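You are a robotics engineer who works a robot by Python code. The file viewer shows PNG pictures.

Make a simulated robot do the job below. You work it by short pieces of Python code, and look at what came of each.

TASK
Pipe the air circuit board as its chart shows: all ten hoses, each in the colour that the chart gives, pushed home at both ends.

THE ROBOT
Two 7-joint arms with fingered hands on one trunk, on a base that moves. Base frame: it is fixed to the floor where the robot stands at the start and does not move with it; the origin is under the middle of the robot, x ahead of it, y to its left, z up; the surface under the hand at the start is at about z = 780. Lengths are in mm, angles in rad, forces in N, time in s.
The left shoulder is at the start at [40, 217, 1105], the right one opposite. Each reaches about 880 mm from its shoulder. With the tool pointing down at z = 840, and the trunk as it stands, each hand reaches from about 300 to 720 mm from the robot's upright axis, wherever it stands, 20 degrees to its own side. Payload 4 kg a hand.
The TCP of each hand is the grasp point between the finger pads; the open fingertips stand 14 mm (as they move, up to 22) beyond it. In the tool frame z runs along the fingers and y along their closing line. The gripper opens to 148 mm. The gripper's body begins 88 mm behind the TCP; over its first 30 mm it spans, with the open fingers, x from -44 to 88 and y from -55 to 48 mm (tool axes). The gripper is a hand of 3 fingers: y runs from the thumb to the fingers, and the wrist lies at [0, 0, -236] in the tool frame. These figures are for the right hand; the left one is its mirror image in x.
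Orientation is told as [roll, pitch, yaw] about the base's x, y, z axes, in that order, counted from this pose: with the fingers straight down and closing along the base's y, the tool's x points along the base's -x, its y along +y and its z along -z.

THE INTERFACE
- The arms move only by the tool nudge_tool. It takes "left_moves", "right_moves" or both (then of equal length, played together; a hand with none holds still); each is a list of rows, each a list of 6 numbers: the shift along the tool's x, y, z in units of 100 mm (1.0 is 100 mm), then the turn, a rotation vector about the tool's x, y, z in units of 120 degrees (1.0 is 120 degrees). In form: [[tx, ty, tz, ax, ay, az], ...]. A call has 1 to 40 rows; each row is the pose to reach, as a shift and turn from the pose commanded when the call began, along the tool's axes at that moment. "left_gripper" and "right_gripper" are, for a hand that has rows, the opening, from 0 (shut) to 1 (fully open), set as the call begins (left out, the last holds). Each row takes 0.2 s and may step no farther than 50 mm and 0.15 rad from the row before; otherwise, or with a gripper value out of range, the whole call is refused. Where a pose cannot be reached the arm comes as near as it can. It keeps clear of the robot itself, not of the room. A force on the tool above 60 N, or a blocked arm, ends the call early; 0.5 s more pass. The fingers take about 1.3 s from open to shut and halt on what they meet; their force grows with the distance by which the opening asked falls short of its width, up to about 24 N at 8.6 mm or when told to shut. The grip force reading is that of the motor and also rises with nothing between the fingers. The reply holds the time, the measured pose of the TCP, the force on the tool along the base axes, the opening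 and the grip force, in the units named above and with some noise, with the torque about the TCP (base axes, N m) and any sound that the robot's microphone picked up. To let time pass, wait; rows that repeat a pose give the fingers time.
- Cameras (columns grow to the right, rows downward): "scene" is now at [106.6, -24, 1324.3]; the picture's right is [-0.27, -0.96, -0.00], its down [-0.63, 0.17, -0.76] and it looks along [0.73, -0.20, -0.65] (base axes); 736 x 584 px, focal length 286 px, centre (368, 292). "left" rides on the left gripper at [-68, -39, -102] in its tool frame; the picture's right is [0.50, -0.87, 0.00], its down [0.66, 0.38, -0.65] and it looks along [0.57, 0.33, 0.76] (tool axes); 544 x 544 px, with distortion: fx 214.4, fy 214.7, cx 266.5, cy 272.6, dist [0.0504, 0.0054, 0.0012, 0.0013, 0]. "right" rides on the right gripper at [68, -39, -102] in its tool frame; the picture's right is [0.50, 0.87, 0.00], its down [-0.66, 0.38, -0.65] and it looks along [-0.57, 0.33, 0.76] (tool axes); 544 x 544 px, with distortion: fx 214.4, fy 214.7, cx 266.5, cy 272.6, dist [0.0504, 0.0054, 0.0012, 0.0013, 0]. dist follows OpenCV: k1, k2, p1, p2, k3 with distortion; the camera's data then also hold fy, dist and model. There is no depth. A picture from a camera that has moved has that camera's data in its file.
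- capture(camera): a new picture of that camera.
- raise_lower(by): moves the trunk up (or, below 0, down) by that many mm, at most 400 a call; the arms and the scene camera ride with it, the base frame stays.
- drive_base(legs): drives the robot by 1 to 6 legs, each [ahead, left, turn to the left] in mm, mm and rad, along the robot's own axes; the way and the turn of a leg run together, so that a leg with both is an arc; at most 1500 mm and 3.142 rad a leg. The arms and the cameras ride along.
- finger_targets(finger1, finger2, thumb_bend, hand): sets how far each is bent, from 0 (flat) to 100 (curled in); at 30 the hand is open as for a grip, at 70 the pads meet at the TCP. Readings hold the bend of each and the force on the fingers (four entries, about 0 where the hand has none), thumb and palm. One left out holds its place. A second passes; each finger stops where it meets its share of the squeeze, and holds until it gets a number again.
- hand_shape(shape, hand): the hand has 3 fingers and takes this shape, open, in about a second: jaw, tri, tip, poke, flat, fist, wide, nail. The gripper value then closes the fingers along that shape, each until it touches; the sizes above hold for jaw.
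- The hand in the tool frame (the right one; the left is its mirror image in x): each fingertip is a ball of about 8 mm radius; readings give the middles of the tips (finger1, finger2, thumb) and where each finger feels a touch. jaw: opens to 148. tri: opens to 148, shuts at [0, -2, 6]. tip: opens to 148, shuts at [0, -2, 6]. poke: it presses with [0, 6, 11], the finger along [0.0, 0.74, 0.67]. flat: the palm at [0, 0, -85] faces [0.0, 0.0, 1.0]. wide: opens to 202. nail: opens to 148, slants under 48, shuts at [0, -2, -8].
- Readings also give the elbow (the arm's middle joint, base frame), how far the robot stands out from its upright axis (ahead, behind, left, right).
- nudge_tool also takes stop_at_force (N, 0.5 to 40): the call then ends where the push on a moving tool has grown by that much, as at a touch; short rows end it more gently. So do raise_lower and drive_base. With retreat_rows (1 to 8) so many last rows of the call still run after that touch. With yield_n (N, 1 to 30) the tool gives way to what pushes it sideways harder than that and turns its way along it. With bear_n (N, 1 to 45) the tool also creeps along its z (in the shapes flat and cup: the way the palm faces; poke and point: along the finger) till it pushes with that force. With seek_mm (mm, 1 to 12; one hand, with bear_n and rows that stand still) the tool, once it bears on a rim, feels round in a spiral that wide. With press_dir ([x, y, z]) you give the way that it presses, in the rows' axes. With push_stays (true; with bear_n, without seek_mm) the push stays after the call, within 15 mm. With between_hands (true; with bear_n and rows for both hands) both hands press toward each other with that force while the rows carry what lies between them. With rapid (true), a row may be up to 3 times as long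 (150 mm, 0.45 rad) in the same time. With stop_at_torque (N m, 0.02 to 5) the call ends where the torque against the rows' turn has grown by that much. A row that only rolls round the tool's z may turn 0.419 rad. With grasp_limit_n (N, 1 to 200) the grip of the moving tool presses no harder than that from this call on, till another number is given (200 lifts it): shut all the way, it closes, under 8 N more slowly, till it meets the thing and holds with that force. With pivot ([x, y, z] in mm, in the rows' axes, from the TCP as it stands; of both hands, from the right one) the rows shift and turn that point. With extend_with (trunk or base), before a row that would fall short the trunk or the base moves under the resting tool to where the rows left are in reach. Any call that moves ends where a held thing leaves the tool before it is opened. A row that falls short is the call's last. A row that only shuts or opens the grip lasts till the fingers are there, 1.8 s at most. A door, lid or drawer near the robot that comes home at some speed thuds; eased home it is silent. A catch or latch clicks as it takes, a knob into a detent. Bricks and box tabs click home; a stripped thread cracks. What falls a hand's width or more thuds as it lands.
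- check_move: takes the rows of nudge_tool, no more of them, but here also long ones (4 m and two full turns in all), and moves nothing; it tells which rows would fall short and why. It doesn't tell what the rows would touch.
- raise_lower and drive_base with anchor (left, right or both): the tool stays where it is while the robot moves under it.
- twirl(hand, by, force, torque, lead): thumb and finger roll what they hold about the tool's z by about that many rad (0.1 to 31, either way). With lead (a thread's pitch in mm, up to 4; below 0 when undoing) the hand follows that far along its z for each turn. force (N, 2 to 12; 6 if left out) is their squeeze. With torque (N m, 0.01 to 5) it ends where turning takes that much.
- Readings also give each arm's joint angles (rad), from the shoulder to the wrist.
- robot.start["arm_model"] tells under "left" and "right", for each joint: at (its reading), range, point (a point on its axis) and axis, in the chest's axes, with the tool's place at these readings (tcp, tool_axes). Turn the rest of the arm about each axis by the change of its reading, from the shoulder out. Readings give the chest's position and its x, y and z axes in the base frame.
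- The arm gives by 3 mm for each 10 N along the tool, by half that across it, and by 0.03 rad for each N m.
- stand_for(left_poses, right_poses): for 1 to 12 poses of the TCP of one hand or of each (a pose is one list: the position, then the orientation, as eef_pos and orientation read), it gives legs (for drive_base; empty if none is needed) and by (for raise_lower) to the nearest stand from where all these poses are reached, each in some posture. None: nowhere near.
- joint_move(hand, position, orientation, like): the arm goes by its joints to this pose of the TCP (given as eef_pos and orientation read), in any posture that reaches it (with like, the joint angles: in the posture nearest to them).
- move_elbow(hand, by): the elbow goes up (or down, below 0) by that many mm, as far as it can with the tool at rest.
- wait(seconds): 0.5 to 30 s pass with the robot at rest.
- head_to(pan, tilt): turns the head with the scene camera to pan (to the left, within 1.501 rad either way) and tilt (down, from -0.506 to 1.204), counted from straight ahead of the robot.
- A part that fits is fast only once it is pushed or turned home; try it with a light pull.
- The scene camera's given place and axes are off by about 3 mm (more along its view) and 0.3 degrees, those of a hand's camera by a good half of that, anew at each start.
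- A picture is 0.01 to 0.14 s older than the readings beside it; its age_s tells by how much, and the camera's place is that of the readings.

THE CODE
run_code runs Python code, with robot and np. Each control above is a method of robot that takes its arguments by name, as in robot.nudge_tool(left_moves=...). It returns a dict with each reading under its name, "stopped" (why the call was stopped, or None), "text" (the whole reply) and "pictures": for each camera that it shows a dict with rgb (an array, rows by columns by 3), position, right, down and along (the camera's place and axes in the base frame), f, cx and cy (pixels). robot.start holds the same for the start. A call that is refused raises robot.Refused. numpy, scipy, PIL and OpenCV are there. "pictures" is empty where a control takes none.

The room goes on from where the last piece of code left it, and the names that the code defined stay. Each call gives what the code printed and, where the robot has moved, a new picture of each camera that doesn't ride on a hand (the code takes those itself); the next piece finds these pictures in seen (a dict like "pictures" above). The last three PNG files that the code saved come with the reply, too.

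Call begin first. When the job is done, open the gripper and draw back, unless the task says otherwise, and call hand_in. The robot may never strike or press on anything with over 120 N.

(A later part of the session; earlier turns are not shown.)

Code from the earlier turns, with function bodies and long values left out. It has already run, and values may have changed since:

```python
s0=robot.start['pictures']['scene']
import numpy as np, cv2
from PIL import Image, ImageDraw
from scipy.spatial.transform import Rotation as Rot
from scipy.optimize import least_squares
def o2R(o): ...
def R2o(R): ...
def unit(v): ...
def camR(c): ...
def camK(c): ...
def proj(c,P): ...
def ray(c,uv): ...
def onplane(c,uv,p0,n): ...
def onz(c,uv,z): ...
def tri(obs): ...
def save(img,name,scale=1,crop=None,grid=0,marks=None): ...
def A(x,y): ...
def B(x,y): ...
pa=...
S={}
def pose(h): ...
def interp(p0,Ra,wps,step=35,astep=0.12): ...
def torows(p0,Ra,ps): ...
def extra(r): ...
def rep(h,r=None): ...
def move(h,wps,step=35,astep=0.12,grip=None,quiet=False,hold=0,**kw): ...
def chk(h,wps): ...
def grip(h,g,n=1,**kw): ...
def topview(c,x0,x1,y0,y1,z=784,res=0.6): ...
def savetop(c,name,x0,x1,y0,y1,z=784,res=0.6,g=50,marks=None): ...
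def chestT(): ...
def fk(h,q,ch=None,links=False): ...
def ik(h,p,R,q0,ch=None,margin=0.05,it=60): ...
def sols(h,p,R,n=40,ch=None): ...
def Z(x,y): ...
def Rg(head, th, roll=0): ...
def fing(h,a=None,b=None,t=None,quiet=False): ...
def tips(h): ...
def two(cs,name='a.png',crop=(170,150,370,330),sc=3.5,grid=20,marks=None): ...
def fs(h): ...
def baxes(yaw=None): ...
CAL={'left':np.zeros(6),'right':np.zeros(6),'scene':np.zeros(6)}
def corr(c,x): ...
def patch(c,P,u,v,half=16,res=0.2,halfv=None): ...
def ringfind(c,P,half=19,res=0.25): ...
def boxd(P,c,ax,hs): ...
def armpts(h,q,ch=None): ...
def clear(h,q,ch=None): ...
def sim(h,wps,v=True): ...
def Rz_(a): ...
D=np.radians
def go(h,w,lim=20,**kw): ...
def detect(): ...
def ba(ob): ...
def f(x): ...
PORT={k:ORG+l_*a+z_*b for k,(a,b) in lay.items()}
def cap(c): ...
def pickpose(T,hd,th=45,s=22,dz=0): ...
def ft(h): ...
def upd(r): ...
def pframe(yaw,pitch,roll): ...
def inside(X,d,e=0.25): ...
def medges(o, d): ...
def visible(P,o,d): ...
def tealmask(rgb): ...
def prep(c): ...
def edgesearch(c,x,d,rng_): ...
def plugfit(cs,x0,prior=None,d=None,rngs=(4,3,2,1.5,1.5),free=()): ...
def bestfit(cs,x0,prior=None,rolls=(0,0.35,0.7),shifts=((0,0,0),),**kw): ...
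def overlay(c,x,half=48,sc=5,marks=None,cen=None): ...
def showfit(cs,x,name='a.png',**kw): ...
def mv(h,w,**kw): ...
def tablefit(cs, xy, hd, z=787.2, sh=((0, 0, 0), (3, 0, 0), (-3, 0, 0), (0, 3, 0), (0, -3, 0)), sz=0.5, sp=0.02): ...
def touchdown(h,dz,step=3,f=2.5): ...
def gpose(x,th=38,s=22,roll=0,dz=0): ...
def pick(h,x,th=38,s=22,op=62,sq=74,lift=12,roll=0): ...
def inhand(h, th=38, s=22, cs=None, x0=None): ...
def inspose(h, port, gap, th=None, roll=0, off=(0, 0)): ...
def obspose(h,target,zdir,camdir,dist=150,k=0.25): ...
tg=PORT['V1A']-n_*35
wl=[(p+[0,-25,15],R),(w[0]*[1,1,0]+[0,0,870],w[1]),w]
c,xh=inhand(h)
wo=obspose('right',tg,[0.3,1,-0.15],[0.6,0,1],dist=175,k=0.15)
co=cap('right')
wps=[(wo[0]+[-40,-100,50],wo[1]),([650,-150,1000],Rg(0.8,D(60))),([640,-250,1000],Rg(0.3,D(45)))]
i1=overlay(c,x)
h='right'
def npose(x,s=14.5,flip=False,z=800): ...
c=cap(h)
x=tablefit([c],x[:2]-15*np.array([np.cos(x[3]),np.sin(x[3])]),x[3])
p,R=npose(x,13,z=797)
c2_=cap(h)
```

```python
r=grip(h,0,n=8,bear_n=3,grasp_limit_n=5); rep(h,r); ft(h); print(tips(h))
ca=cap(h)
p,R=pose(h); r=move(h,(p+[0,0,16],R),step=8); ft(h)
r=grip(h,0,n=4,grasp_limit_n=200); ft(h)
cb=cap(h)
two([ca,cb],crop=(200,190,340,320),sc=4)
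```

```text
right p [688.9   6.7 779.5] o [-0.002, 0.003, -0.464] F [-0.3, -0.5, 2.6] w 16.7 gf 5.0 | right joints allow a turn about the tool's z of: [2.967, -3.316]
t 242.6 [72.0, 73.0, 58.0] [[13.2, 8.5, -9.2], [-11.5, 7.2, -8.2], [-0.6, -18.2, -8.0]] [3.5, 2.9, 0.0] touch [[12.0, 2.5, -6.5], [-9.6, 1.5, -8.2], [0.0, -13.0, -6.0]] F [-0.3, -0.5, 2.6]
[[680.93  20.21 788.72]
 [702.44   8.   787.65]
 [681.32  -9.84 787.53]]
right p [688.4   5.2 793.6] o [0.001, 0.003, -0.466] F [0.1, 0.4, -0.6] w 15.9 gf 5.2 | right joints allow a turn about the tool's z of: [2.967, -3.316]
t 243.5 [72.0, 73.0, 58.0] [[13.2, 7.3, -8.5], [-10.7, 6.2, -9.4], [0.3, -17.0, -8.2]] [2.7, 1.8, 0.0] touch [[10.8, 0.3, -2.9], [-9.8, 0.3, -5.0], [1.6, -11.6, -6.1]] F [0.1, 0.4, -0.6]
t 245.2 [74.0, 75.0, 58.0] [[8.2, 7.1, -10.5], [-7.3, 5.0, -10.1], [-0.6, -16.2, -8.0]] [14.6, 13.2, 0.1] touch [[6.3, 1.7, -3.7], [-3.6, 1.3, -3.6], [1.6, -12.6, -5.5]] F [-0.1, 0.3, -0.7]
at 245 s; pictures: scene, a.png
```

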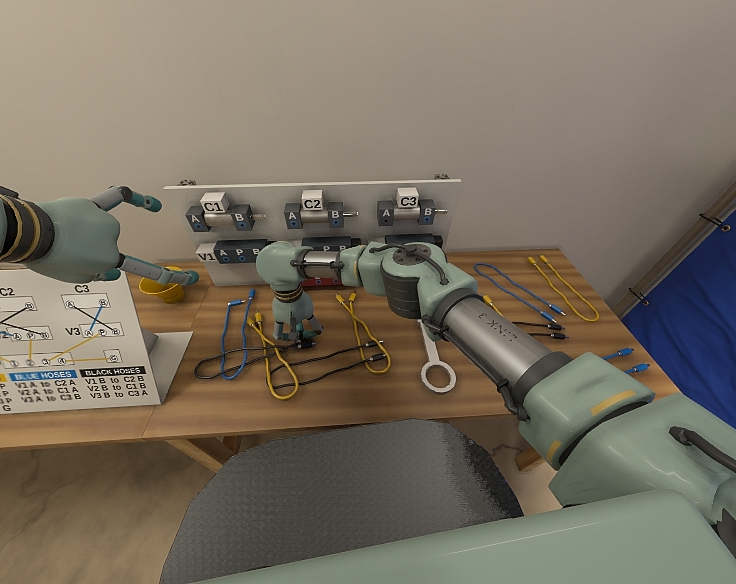

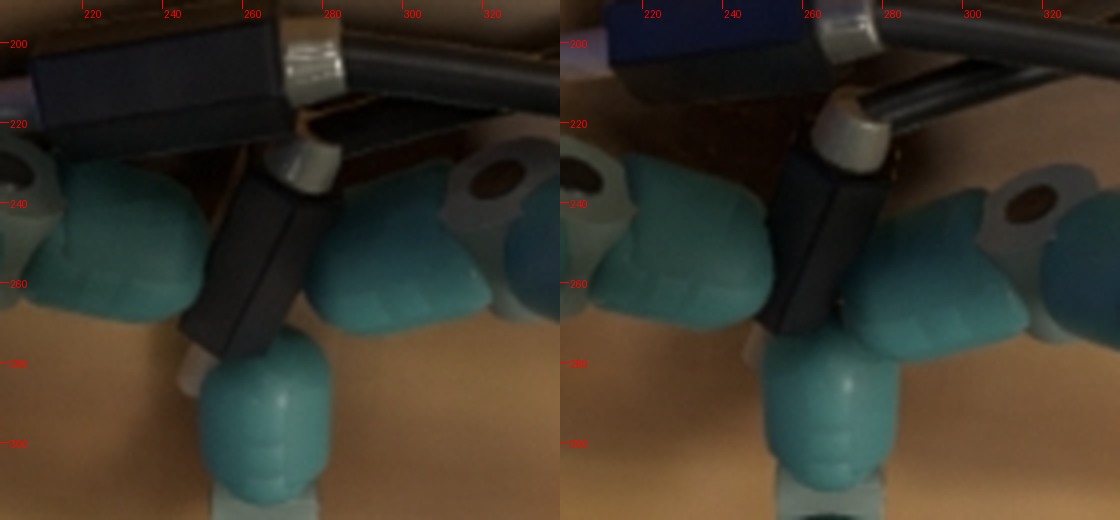

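```python
h='right'
p,R=pose(h); r=move(h,(p+[-10,-10,35],R),step=12); ft(h)
r=upd(robot.drive_base(legs=[[-90,0,0]])); rep(h,r); ft(h)
r=upd(robot.head_to(pan=0.0,tilt=0.85))
s=cap('scene'); savetop(s,'a.png',380,880,-400,330,z=780,res=0.7)
```

```text
right p [677.1  -4.  830.7] o [-0.001, 0.003, -0.466] F [0.1, 0.1, 0.1] w 11.8 gf 23.5 | right joints allow a turn about the tool's z of: [2.793, -3.491]
t 246.6 [74.0, 75.0, 58.0] [[9.5, 6.7, -9.5], [-5.9, 4.9, -9.6], [-0.6, -16.2, -8.0]] [18.1, 16.8, 0.0] touch [[6.5, 0.9, -4.0], [-4.2, 0.4, -3.1], [2.4, -11.9, -6.7]] F [0.1, 0.1, 0.1]
right p [588.7  -4.2 829.1] o [0.001, 0.002, -0.463] F [0.5, -0.5, -0.9] w 12.1 gf 24.1 | 
t 248.8 [74.0, 75.0, 58.0] [[9.5, 6.7, -9.5], [-5.9, 4.9, -9.6], [-0.2, -15.9, -10.7]] [18.5, 16.2, 0.0] touch [[6.8, 0.2, -4.3], [-4.4, -1.8, -3.8], [1.9, -11.9, -6.6]] F [0.5, -0.5, -0.9]
at 250 s; pictures: scene, a.png
```

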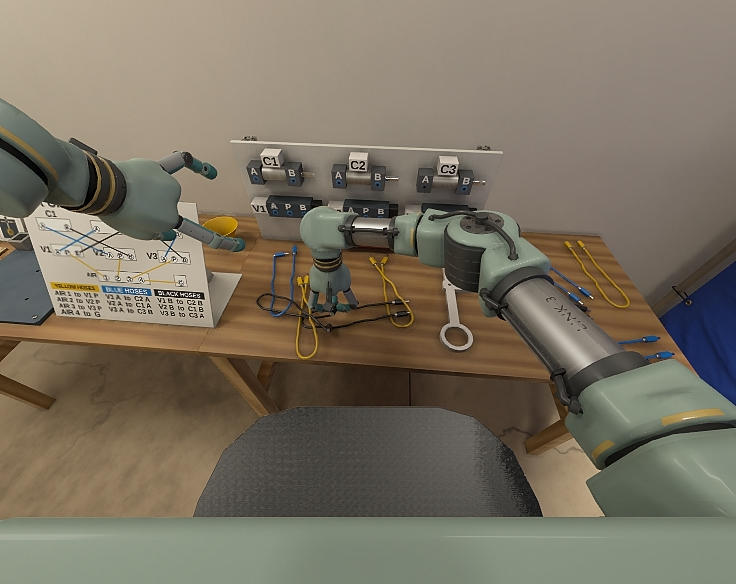

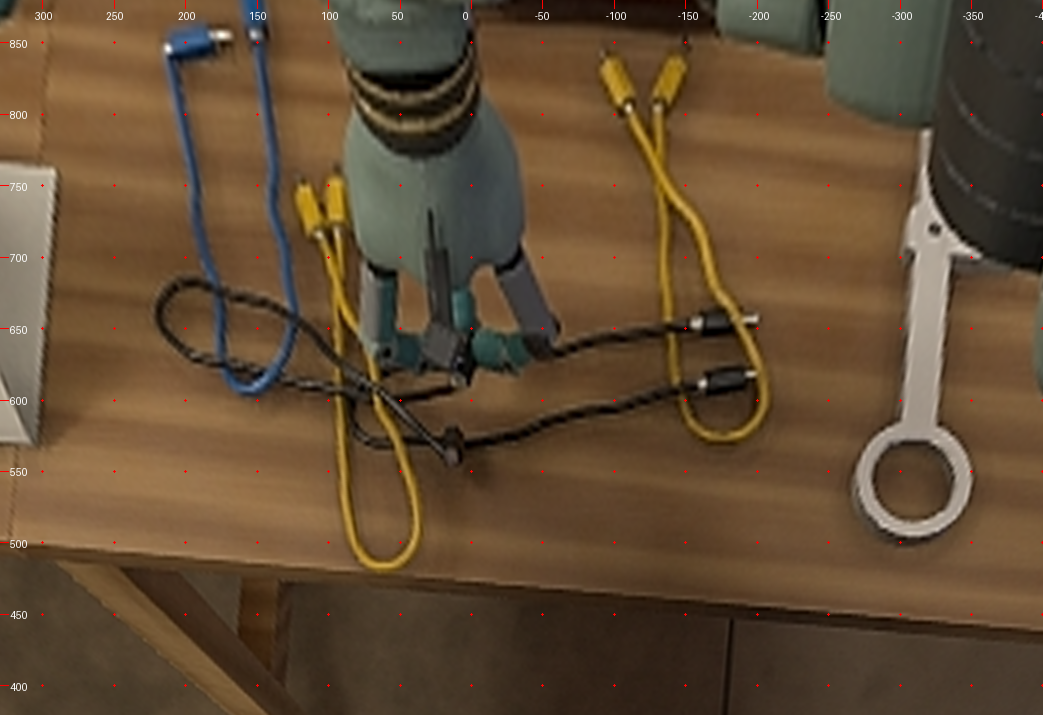

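```python
c=cap('right'); save(c,'a.png',1.6)
w=([600,200,960],Rot.from_euler('x',-0.35).as_matrix()@o2R([0,0,np.pi+1.0]))
sim('left',w)
r=go('left',([590,170,1000],Rg(-0.6,D(25))),grip=1.0)
c=cap('left'); save(c,'b.png',2)
```

```text
sim q [ 1.78  0.86 -1.94  1.42  2.48 -1.45  0.28] err [0.01 0.  ] {'board': 221, 'chart': 70, 'table': 238, 'arm': 100}
left p [ 590.3  171.3 1001. ] o [-0.439, 0.001, 0.972] F [-0.4, -0.1, -0.4] w 147.1 gf 0.1 | left joints allow a turn about the tool's z of: [0.524, -5.585]
at 252 s; pictures: scene, a.png, b.png
```

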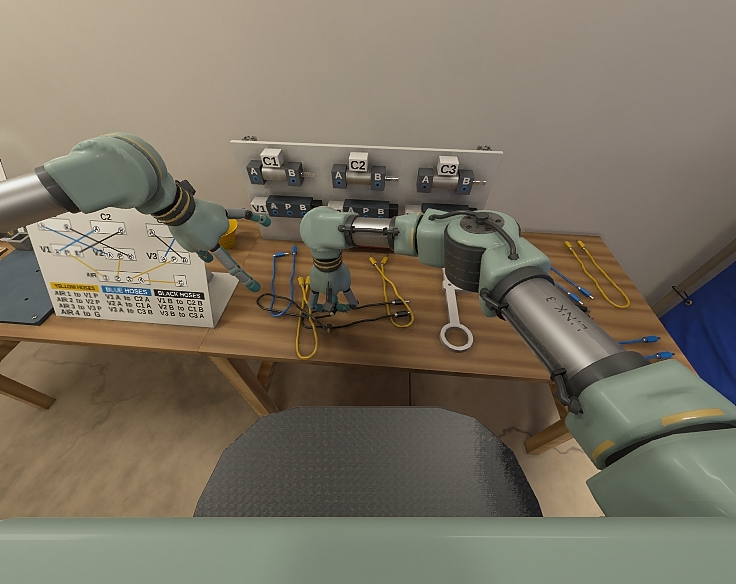

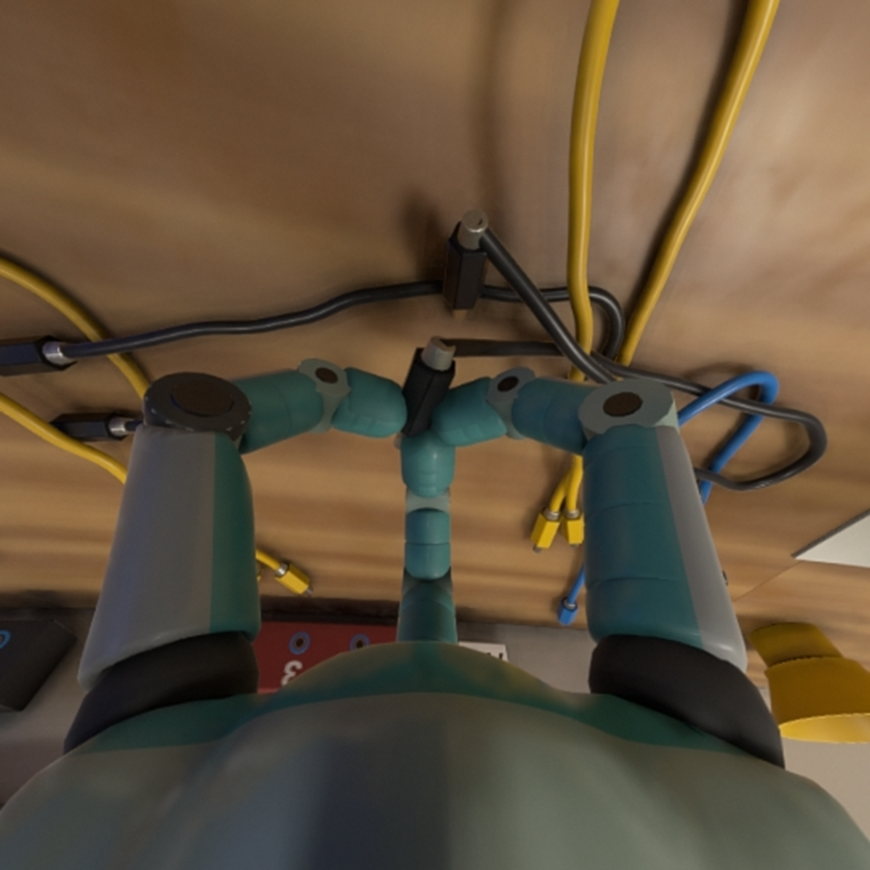

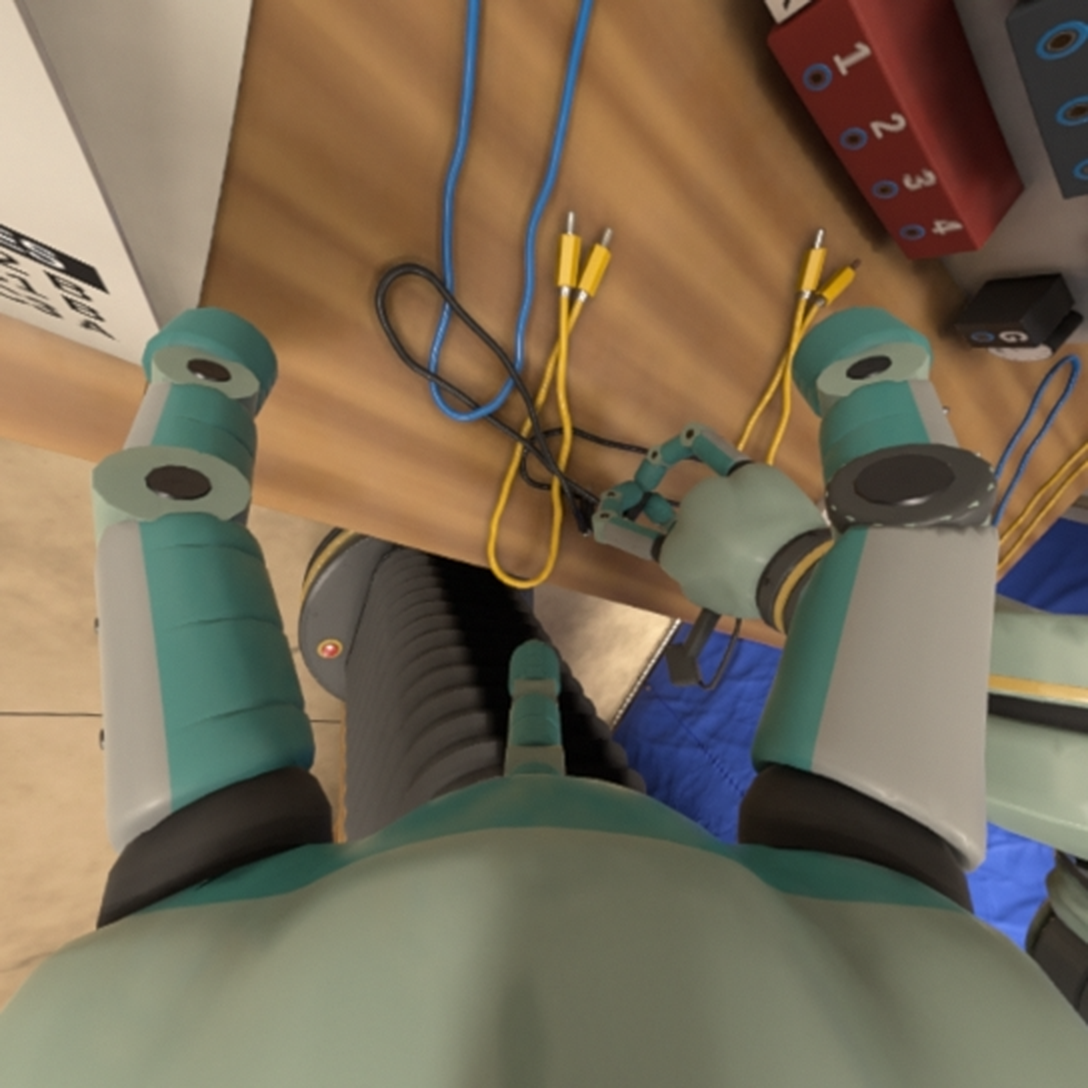

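```python
cr=cap('right'); cl=c
p,R=pose('right'); G=p+R@np.array([0,-5.5,-4])
res=[]
for pit in [0,-15,-30,-45]:
    d=pframe(D(-27),D(pit),0)[:,0]
    x,s=bestfit([cr],np.r_[G+12*d,D(-27),D(pit),0],prior=lambda x:[((R.T@(x[:3]-12*pframe(*x[3:6])[:,0]-G))[1])/.5,(x[3]-D(-27))/.05],shifts=((0,0,0),(3,0,0),(-3,0,0)))
    F=pframe(*x[3:6]); print(pit,R.T@(x[:3]-p),np.degrees(x[3:6]),round(s,2)); res.append((s,x))
x=max(res,key=lambda o:o[0])[1]
g=dict(cr); g['rgb']=(255*(np.asarray(cr['rgb'])/255.)**0.55).astype(np.uint8)
Image.fromarray(np.hstack([overlay(g,x,45,7),overlay(cl,x,22.5,14)[:630]])).save('a.png') if False else None
Image.fromarray(np.hstack([overlay(g,x,45,7),overlay(cl,x,21,15)])).save('a.png')
```

```text
0 [-10.02  -5.41   0.  ] [-25.8    1.26   1.27] 0.36
-15 [-4.66 -5.69 -3.98] [-27.15 -21.34  10.47] 0.3
-30 [-11.37  -5.65   6.14] [-26.97 -31.3   36.3 ] 0.3
-45 [-8.34 -5.53  2.26] [-26.65 -41.85   4.58] 0.2
at 252 s; pictures: a.png
```

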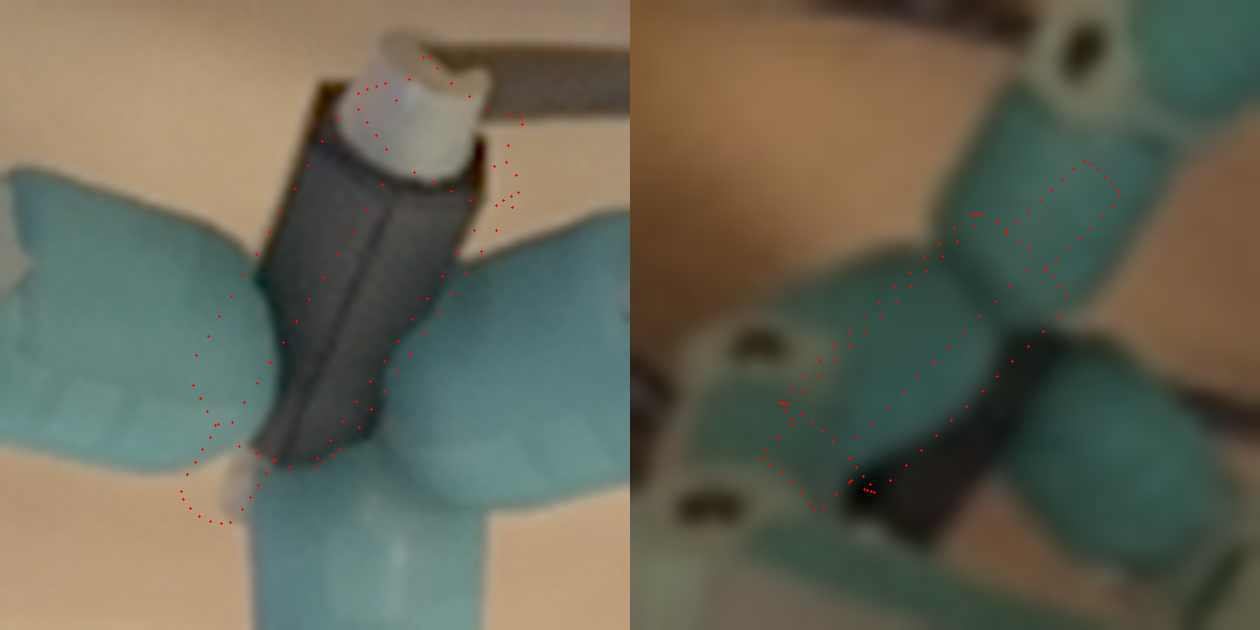

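```python
h='right'; p,R=pose(h)
r=move(h,[(p+[50,0,-10],R),([690,-5,800],R)],step=15)
r=touchdown(h,24); 
r=grip(h,0.2,n=3); p,R=pose(h)
r=mv(h,[(p+[0,0,40],R),([640,-200,1000],o2R([0,-0.2,0]))])
r=go('left',([620,130,980],Rg(-0.5,D(25))))
c=cap('left'); savetop(c,'a.png',440,880,-260,300,z=784,res=0.5,g=20)
```

```text
right p [652.6  -1.9 813.8] o [0.003, 0.001, -0.463] F [0.7, 0.4, -0.2] w 12.1 gf 24.2 | right hand out of reach, approached as far as the arm can: row 6 (row 6: joint 2 at its end (1 is at the shoulder); short by 15.0 mm and 0.0 rad) | right joints allow a turn about the tool's z of: [2.967, -2.967]
left p [618.8 127.3 980.3] o [-0.43, -0.004, 1.069] F [0.2, 0.4, 0.1] w 147.1 gf 0.0 | left joints allow a turn about the tool's z of: [0.698, -5.411]
at 261 s; pictures: scene, a.png
```

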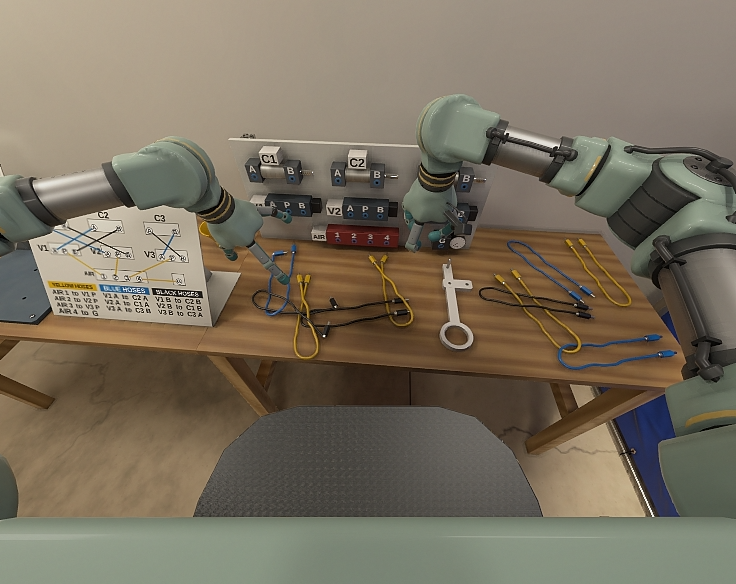

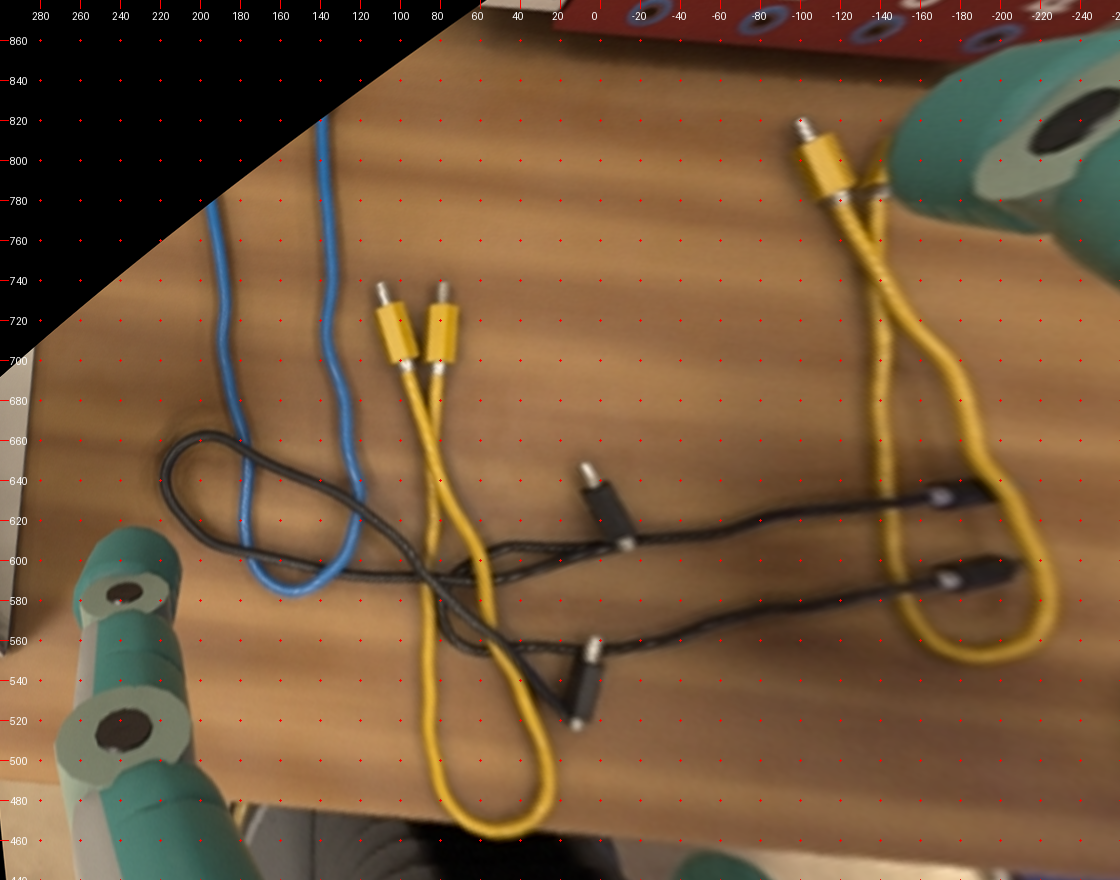

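```python
r=go('left',([580,130,1050],Rg(0,D(25))))
r=upd(robot.drive_base(legs=[[80,0,0]])); print(S['robot x, y, heading'],S['chest position'])
h='right'
r=go(h,([690,-185,850],o2R([0,0,D(20)])),grip=0.6)
c=cap(h); savetop(c,'a.png',600,850,-260,-60,z=783.5,res=0.33,g=20)
```

```text
left p [ 580.1  130.9 1048. ] o [-0.439, 0.002, 1.571] F [0.4, 0.0, -1.1] w 147.1 gf 0.0 | left joints allow a turn about the tool's z of: [1.571, -4.538]
[127.2, -93.2, 0.001] [135.1, -88.5, 1179.3]
right p [ 691.1 -184.3  851.2] o [-0.002, 0.008, 0.349] F [0.6, 0.0, -0.7] w 89.5 gf 0.0 | right joints allow a turn about the tool's z of: [3.84, -2.793]
at 267 s; pictures: scene, a.png
```

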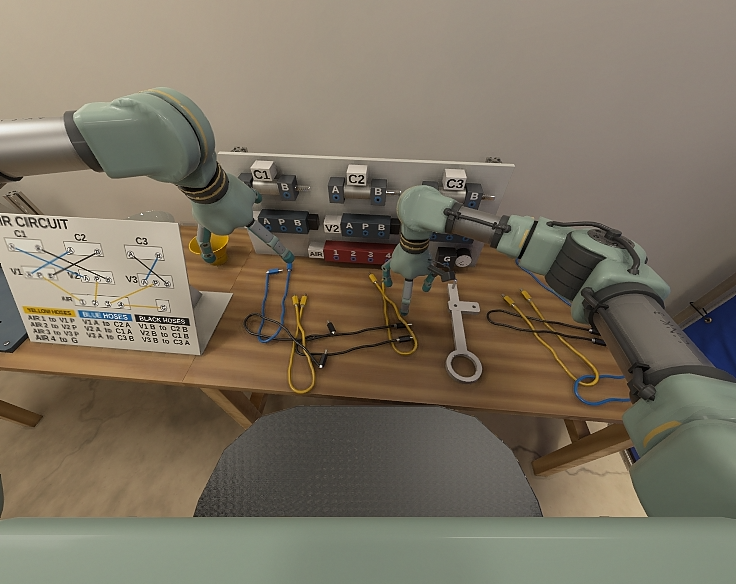

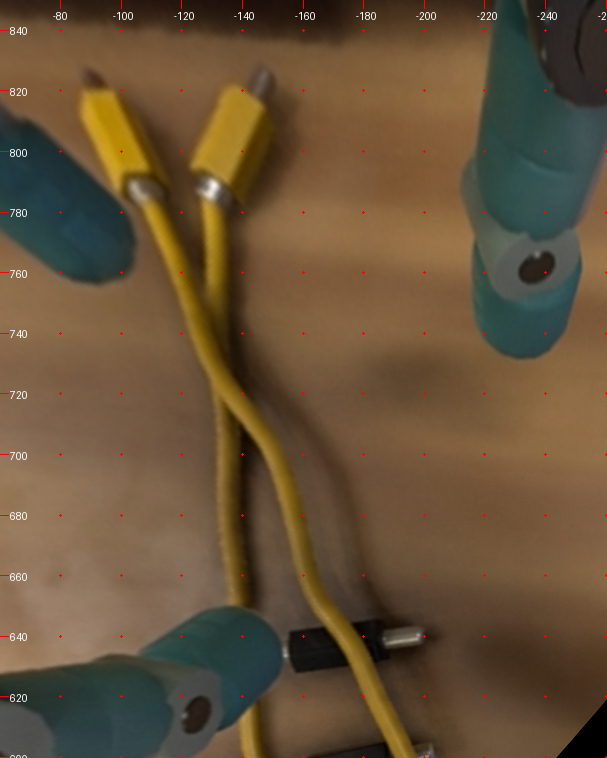

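```python
lib9=r'''
def cmask(c,col):
    key='_'+col
    if key not in c:
        hsv=cv2.cvtColor(cv2.GaussianBlur(np.asarray(c['rgb']).astype(np.uint8),(0,0),0.6),cv2.COLOR_RGB2HSV).astype(float)
        Hh,Ss,V=hsv[...,0],hsv[...,1],hsv[...,2]
        sg=lambda x:1/(1+np.exp(-np.clip(x,-30,30)))
        if col=='y': m=sg((Hh-18)/0.7)*sg((34-Hh)/2)*sg((Ss-150)/10)*sg((V-45)/5)
        elif col=='b': m=sg((Hh-101)/1.)*sg((118-Hh)/2)*sg((Ss-110)/10)*sg((V-50)/5)
        else: m=sg((62-V)/6)*np.maximum(sg((95-Ss)/10),sg((22-V)/3))
        c[key]=m.astype(np.float32)
    return c[key]
def samp(m,uv):
    uv=np.asarray(uv,np.float32).reshape(1,-1,2) if np.ndim(uv)<3 else np.asarray(uv,np.float32)
    return cv2.remap(m,uv[...,0],uv[...,1],cv2.INTER_LINEAR,borderValue=0)
def hosepinch(h,P,hd,shape='tip',op=0.16,flip=False):
    upd(robot.hand_shape(shape=shape,hand=h))
    R=o2R([0,0,hd+(np.pi if (h=='left')!=flip else 0)]); off=np.array([0,-3.5,4. if shape=='tip' else -6])
    p=np.array(P,float)-R@off; zmin=780+(15.5 if shape=='tip' else -0.5)
    low=p[2]<zmin+2; p[2]=max(p[2],zmin+2)
    r=go(h,(p+[0,0,30],R),grip=op,quiet=True)
    if r is None: return
    mv(h,(p+[0,0,12],R))
    touchdown(h,18 if low else 12,step=3,f=2)
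    print('down',pose(h)[0],S.get(h+'_touch'))
    if low: r=grip(h,0,n=6,bear_n=2,grasp_limit_n=12)
    else: r=grip(h,0,n=5,grasp_limit_n=12)
    ft(h); print('w',S[h+'_gripper_width'])
'''
open('lib9.py','w').write(lib9); exec(lib9)
hosepinch('right',(678,-165,798),D(12))
ca=cap('right')
p,R=pose('right'); r=move('right',(p+[0,0,50],R),step=12); ft('right')
cb=cap('right'); two([ca,cb],crop=(130,130,400,400),sc=2.4)
```

```text
down [ 678.8 -160.7  802. ] None
t 272.4 [68.0, 68.0, 70.0] [[7.8, 7.1, 7.2], [-8.5, 6.5, 6.7], [-0.1, -10.1, 7.6]] [0.1, 0.1, 0.1] touch None F [0.2, 0.9, 0.1]
w 0.1
right p [ 676.4 -161.4  851.3] o [0.002, 0.0, 0.208] F [-0.1, 0.2, -0.3] w 0.1 gf 12.4 | right joints allow a turn about the tool's z of: [3.665, -3.142]
t 274.0 [68.0, 68.0, 70.0] [[7.8, 7.1, 7.2], [-8.5, 6.5, 6.7], [0.1, -8.4, 7.0]] [0.0, 0.0, 0.0] touch None F [-0.1, 0.2, -0.3]
at 274 s; pictures: scene, a.png
```

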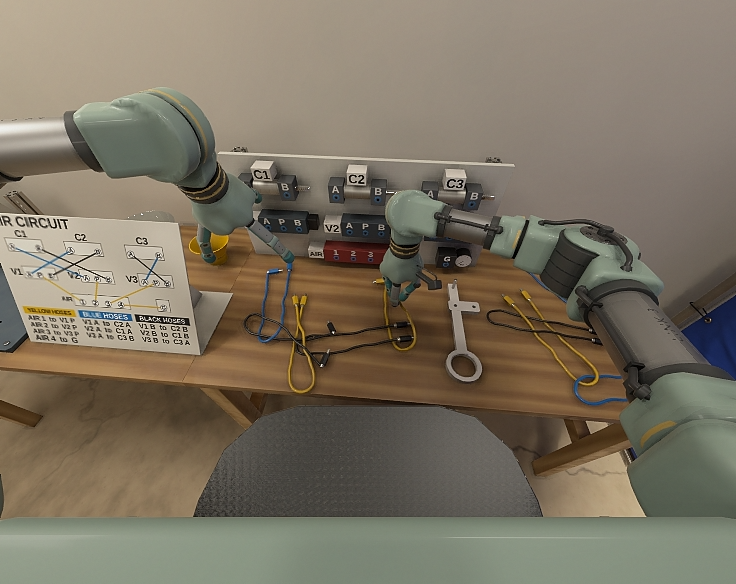

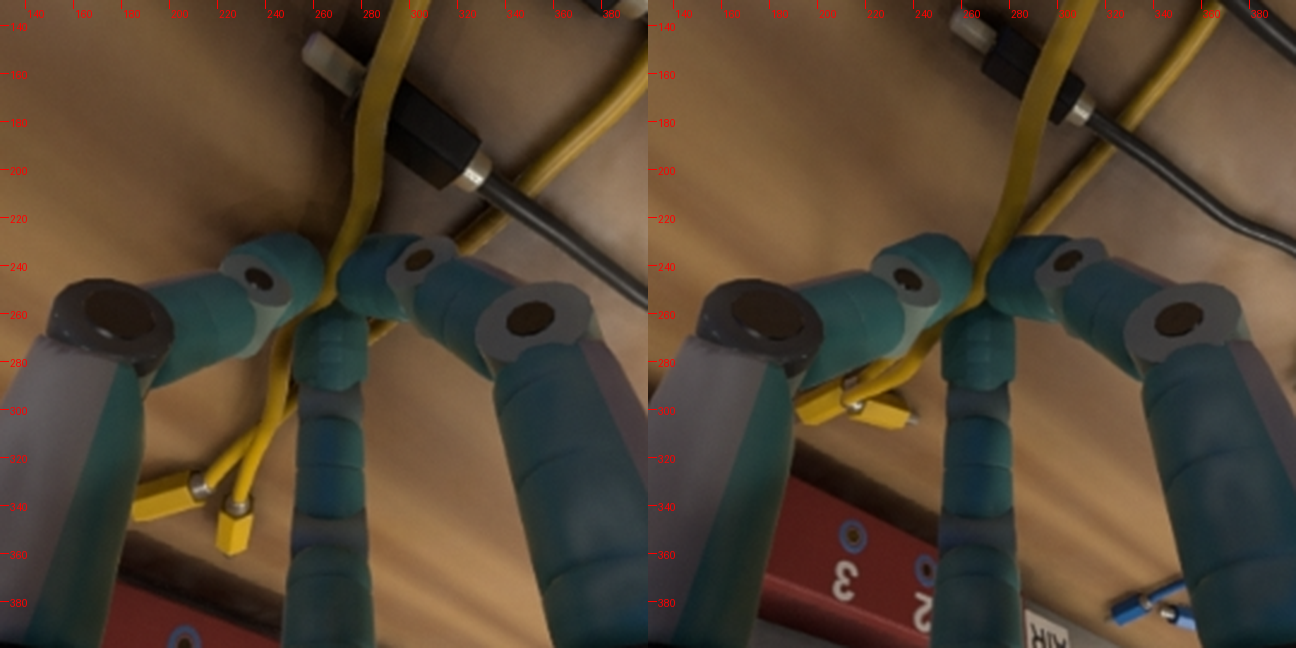

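```python
r=go('right',[([670,-155,890],o2R([0,0,D(30)])),([665,-130,900],o2R([0,0,D(70)]))],step=15); ft('right')
r=go('left',([690,40,900],Rg(D(-20),D(25))),grip=0.8)
cl=cap('left'); cr=cap('right')
Image.fromarray(np.hstack([np.array(save(cl,None,1.5)),np.array(save(cr,None,1.5))])).save('a.png')
```

```text
right p [ 666.1 -130.5  899.8] o [-0.001, -0.002, 1.222] F [-0.4, 0.4, -0.9] w 0.1 gf 12.4 | right joints allow a turn about the tool's z of: [4.538, -2.443]
t 276.4 [68.0, 68.0, 70.0] [[8.1, 8.3, 6.4], [-8.5, 6.5, 6.7], [0.1, -8.4, 7.0]] [0.1, 0.0, 0.0] touch None F [-0.4, 0.4, -0.9]
left p [689.7  40.4 901. ] o [-0.434, -0.001, 1.223] F [0.3, -0.1, 0.2] w 117.2 gf 0.0 | left joints allow a turn about the tool's z of: [1.222, -4.712]
at 279 s; pictures: scene, a.png
```

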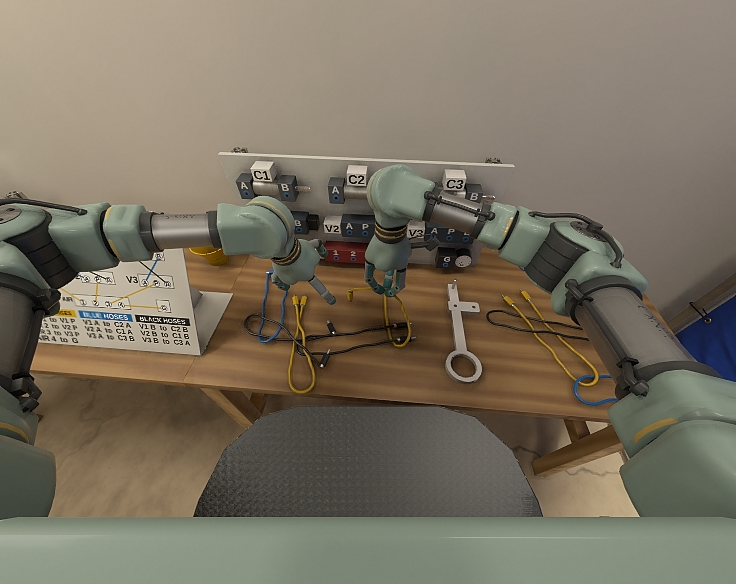

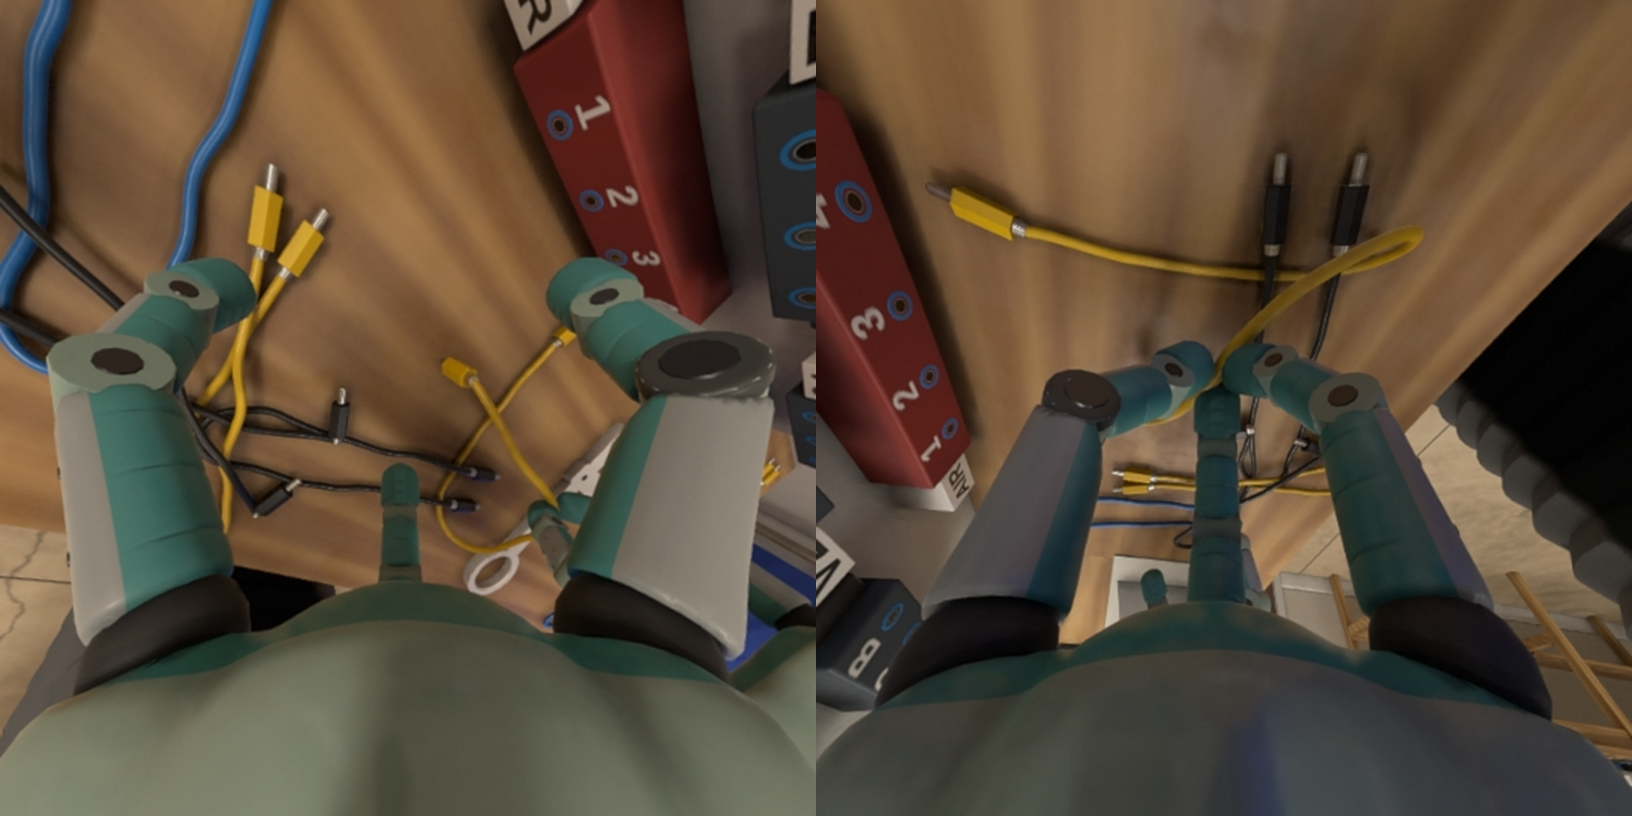

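```python
f=lambda x: np.r_[np.concatenate([proj(corr(s0,x),PORT[k])-pa[k] for k in PORT]),x[:3]/3*.3,x[3:]/.005*.3]
s=least_squares(f,np.zeros(6),x_scale=[1,1,1,.003,.003,.003]); CAL['scene']=s.x; print(np.round(s.x,4).tolist(),np.abs(s.fun[:40]).mean())
sc=cap('scene')
Image.fromarray(np.hstack([np.array(save(sc,None,7,(330,265,410,345),10)),np.array(save(cl,None,4,(270,215,410,355),10))])).save('a.png')
```

```text
[0.546, 3.6352, -3.7938, -0.007, 0.0026, -0.0033] 0.06865084979227447
at 279 s; pictures: a.png
```

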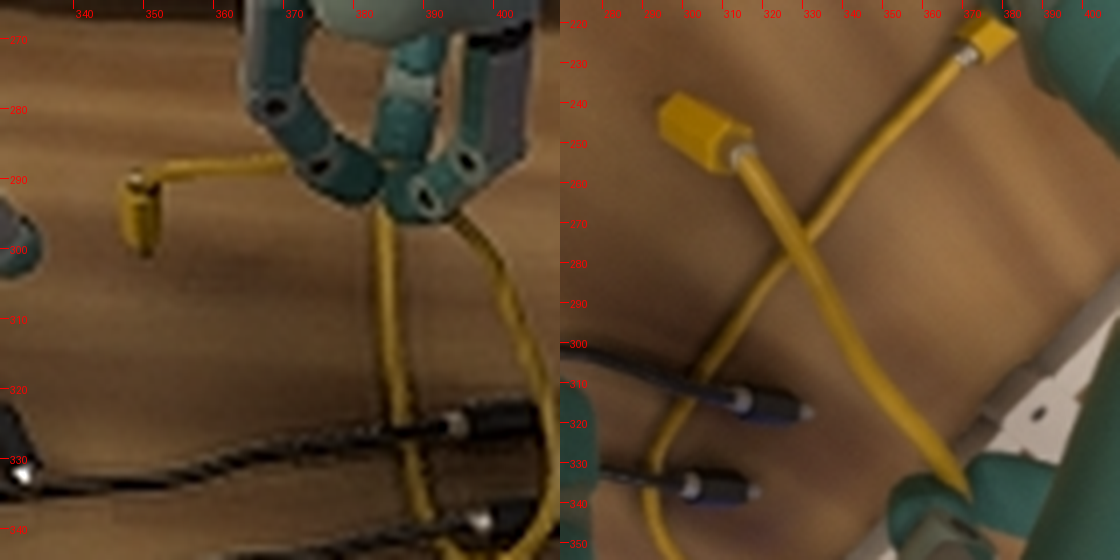

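```python
J,e=tri([(sc,(349,290)),(cl,(315,253))]); B_,e2=tri([(sc,(349.4,295.3)),(cl,(305,247.5))]); print(J,e,B_,e2)
pr,Rr=pose('right'); Pp=pr+Rr@[0,-2,6]; v=J-Pp; hd=np.arctan2(v[1],v[0]); print(v,np.degrees(hd))
def hangfit(cs,B,hd):
    x0=np.r_[B-[0,0,14.6],hd,D(-89),0]
    x,s=bestfit(cs,x0,prior=lambda x:pframe(*x[3:6])[:2,0]/0.05,shifts=((0,0,0),(3,0,0),(-3,0,0)),rolls=(0,0.5))
    print('hang',x[:3],pframe(*x[3:6])[:,0],round(s,2)); return x
x=hangfit([cl,sc],B_,hd)
def axpose(x,hd,lean=20,s=21):
    a=pframe(*x[3:6])[:,0]; R=Rg(hd,D(-lean)); G=x[:3]-s*a
    return G-R@np.array([0,0,7.]),R
p,R=axpose(x,hd)
wps=[(p+[0,60,70],Rg(hd*0.5,0)),(p-R[:,2]*50,R),(p,R)]
sim('left',wps); print(chk('left',wps))
Image.fromarray(np.hstack([overlay(cl,x,30,6),overlay(sc,x,15,12)])).save('a.png')
```

```text
[711.48 -43.71 837.21] [0.5, 1.3] [710.42 -44.07 817.58] [0.6, 1.3]
[ 43.49  87.77 -56.79] 63.63883422187148
hang [711.15 -44.9  805.52] [-0.01 -0.03 -1.  ] 0.69
sim q [ 1.45  0.24 -1.8   0.97  2.39 -1.44 -0.99] err [0.57 0.  ] {'board': 36, 'chart': 144, 'table': 112, 'arm': 31}
every row is in reach
left fingertips at the last pose, as now bent (base frame): [[645.0, -46.0, 838.0], [749.0, -99.0, 838.0], [739.0, 12.0, 804.0]]
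at 279 s; pictures: scene, a.png
```

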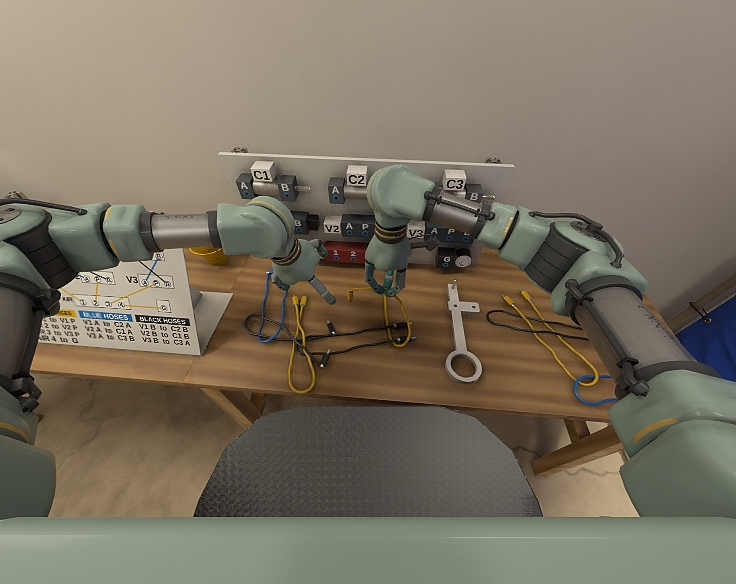

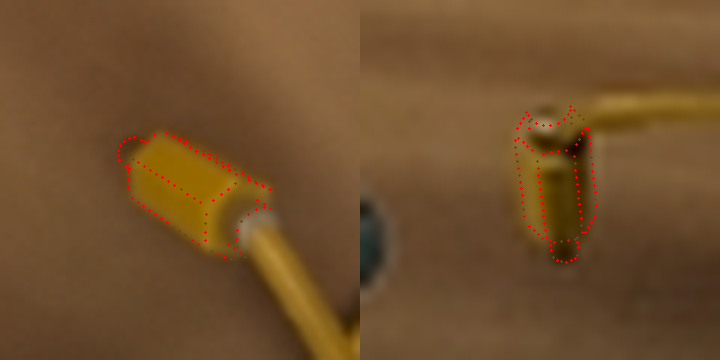

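```python
h='left'
r=go(h,wps[:2],grip=0.25)
r=go(h,(p-R[:,2]*25,R),step=12); upd(robot.wait(seconds=0.5))
c1_=cap(h); x=hangfit([c1_,cl],x[:3]+[0,0,14.6],hd); i1=overlay(c1_,x)
p,R=axpose(x,hd)
r=go(h,(p,R),step=8); upd(robot.wait(seconds=0.5))
c2_=cap(h); i2=overlay(c2_,x); ft(h)
Image.fromarray(np.hstack([i1,i2])).save('a.png')
```

```text
left p [721.1 -27.1 879.2] o [0.35, 0.004, 2.681] F [-0.5, -0.4, -0.7] w 35.3 gf 0.0 | left joints allow a turn about the tool's z of: [2.269, -4.189]
left p [714.6 -35.6 856.4] o [0.35, 0.002, 2.678] F [0.0, -0.6, 0.6] w 35.3 gf 0.0 | left joints allow a turn about the tool's z of: [2.269, -4.189]
hang [711.42 -48.85 799.75] [-0.01 -0.01 -1.  ] 0.67
left p [712.8 -45.  827.1] o [0.347, -0.007, 2.683] F [-0.3, 0.9, -1.2] w 35.3 gf 0.0 | left joints allow a turn about the tool's z of: [2.094, -4.189]
t 286.3 [60.0, 60.0, 60.0] [[-22.0, 12.8, 6.0], [22.8, 13.4, 5.3], [-0.1, -25.6, 6.1]] [0.1, 0.0, 0.0] touch None F [-0.1, -0.5, -0.8]
at 286 s; pictures: scene, a.png
```

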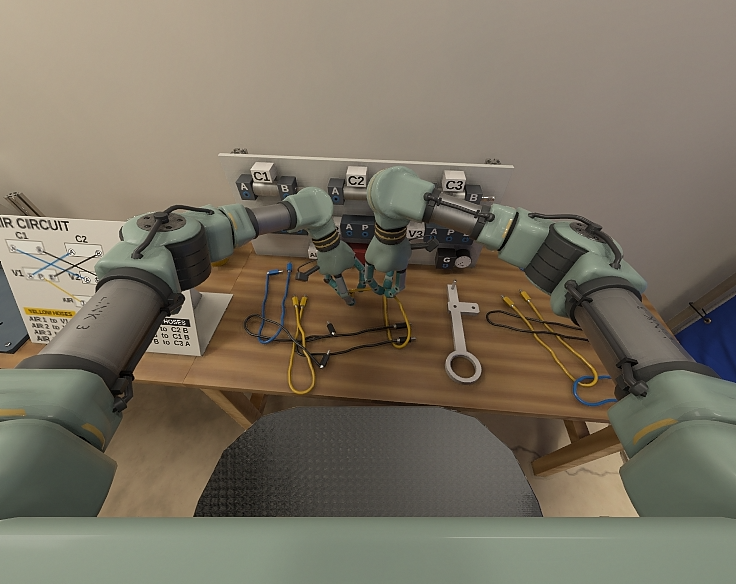

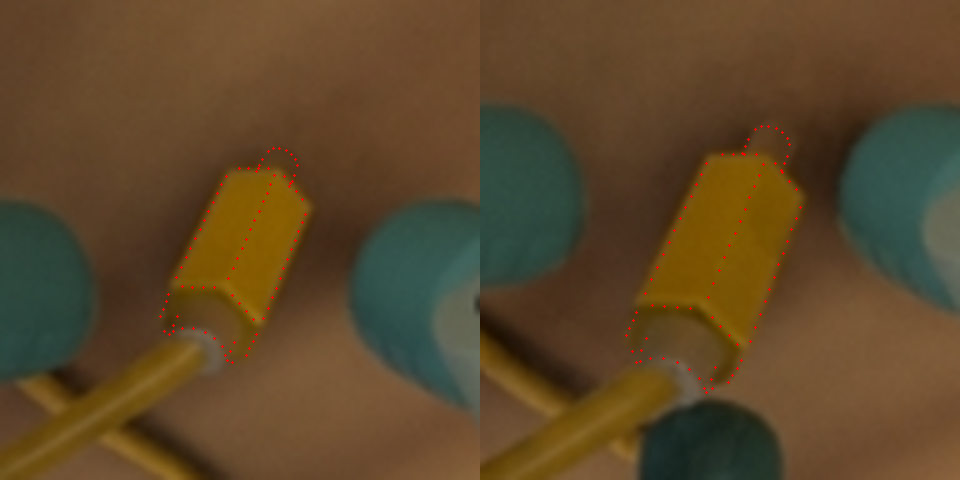

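```python
r=grip(h,0,n=6,grasp_limit_n=8); ft(h); ca=cap(h)
r=grip(h,0,n=5,grasp_limit_n=200); ft(h); print(S['left_gripper_force'],S['left_gripper_width']); cb=cap(h)
r=grip('right',0.25,n=3)
pr,Rr=pose('right'); r=mv('right',[(pr+[-10,-25,40],Rr),(pr+[-30,-120,60],o2R([0,0,D(50)]))])
ft(h); cc=cap(h)
two([ca,cb,cc],crop=(215,165,335,285),sc=4.4)
```

```text
t 288.3 [68.0, 68.0, 67.0] [[-10.3, 5.9, 5.7], [11.2, 6.4, 5.8], [0.2, -12.7, 4.8]] [7.4, 7.4, 0.0] touch [[-4.9, 2.2, 4.6], [6.2, 4.1, 5.2], [0.4, -7.0, 5.2]] F [-1.0, 0.7, -0.6]
t 289.4 [69.0, 68.0, 67.0] [[-9.4, 6.5, 4.8], [9.2, 5.7, 4.8], [0.4, -12.2, 4.8]] [21.6, 21.6, 0.0] touch [[-4.5, 3.5, 5.8], [6.3, 3.7, 5.4], [0.4, -7.4, 5.8]] F [0.2, -1.0, 0.1]
23.2 11.4
t 293.1 [69.0, 68.0, 67.0] [[-9.4, 6.5, 4.8], [9.2, 5.7, 4.8], [0.4, -12.2, 4.8]] [21.5, 21.5, 0.0] touch [[-4.7, 3.3, 5.0], [5.5, 3.9, 4.3], [0.1, -6.7, 5.1]] F [0.0, -0.1, -0.1]
at 293 s; pictures: scene, a.png
```

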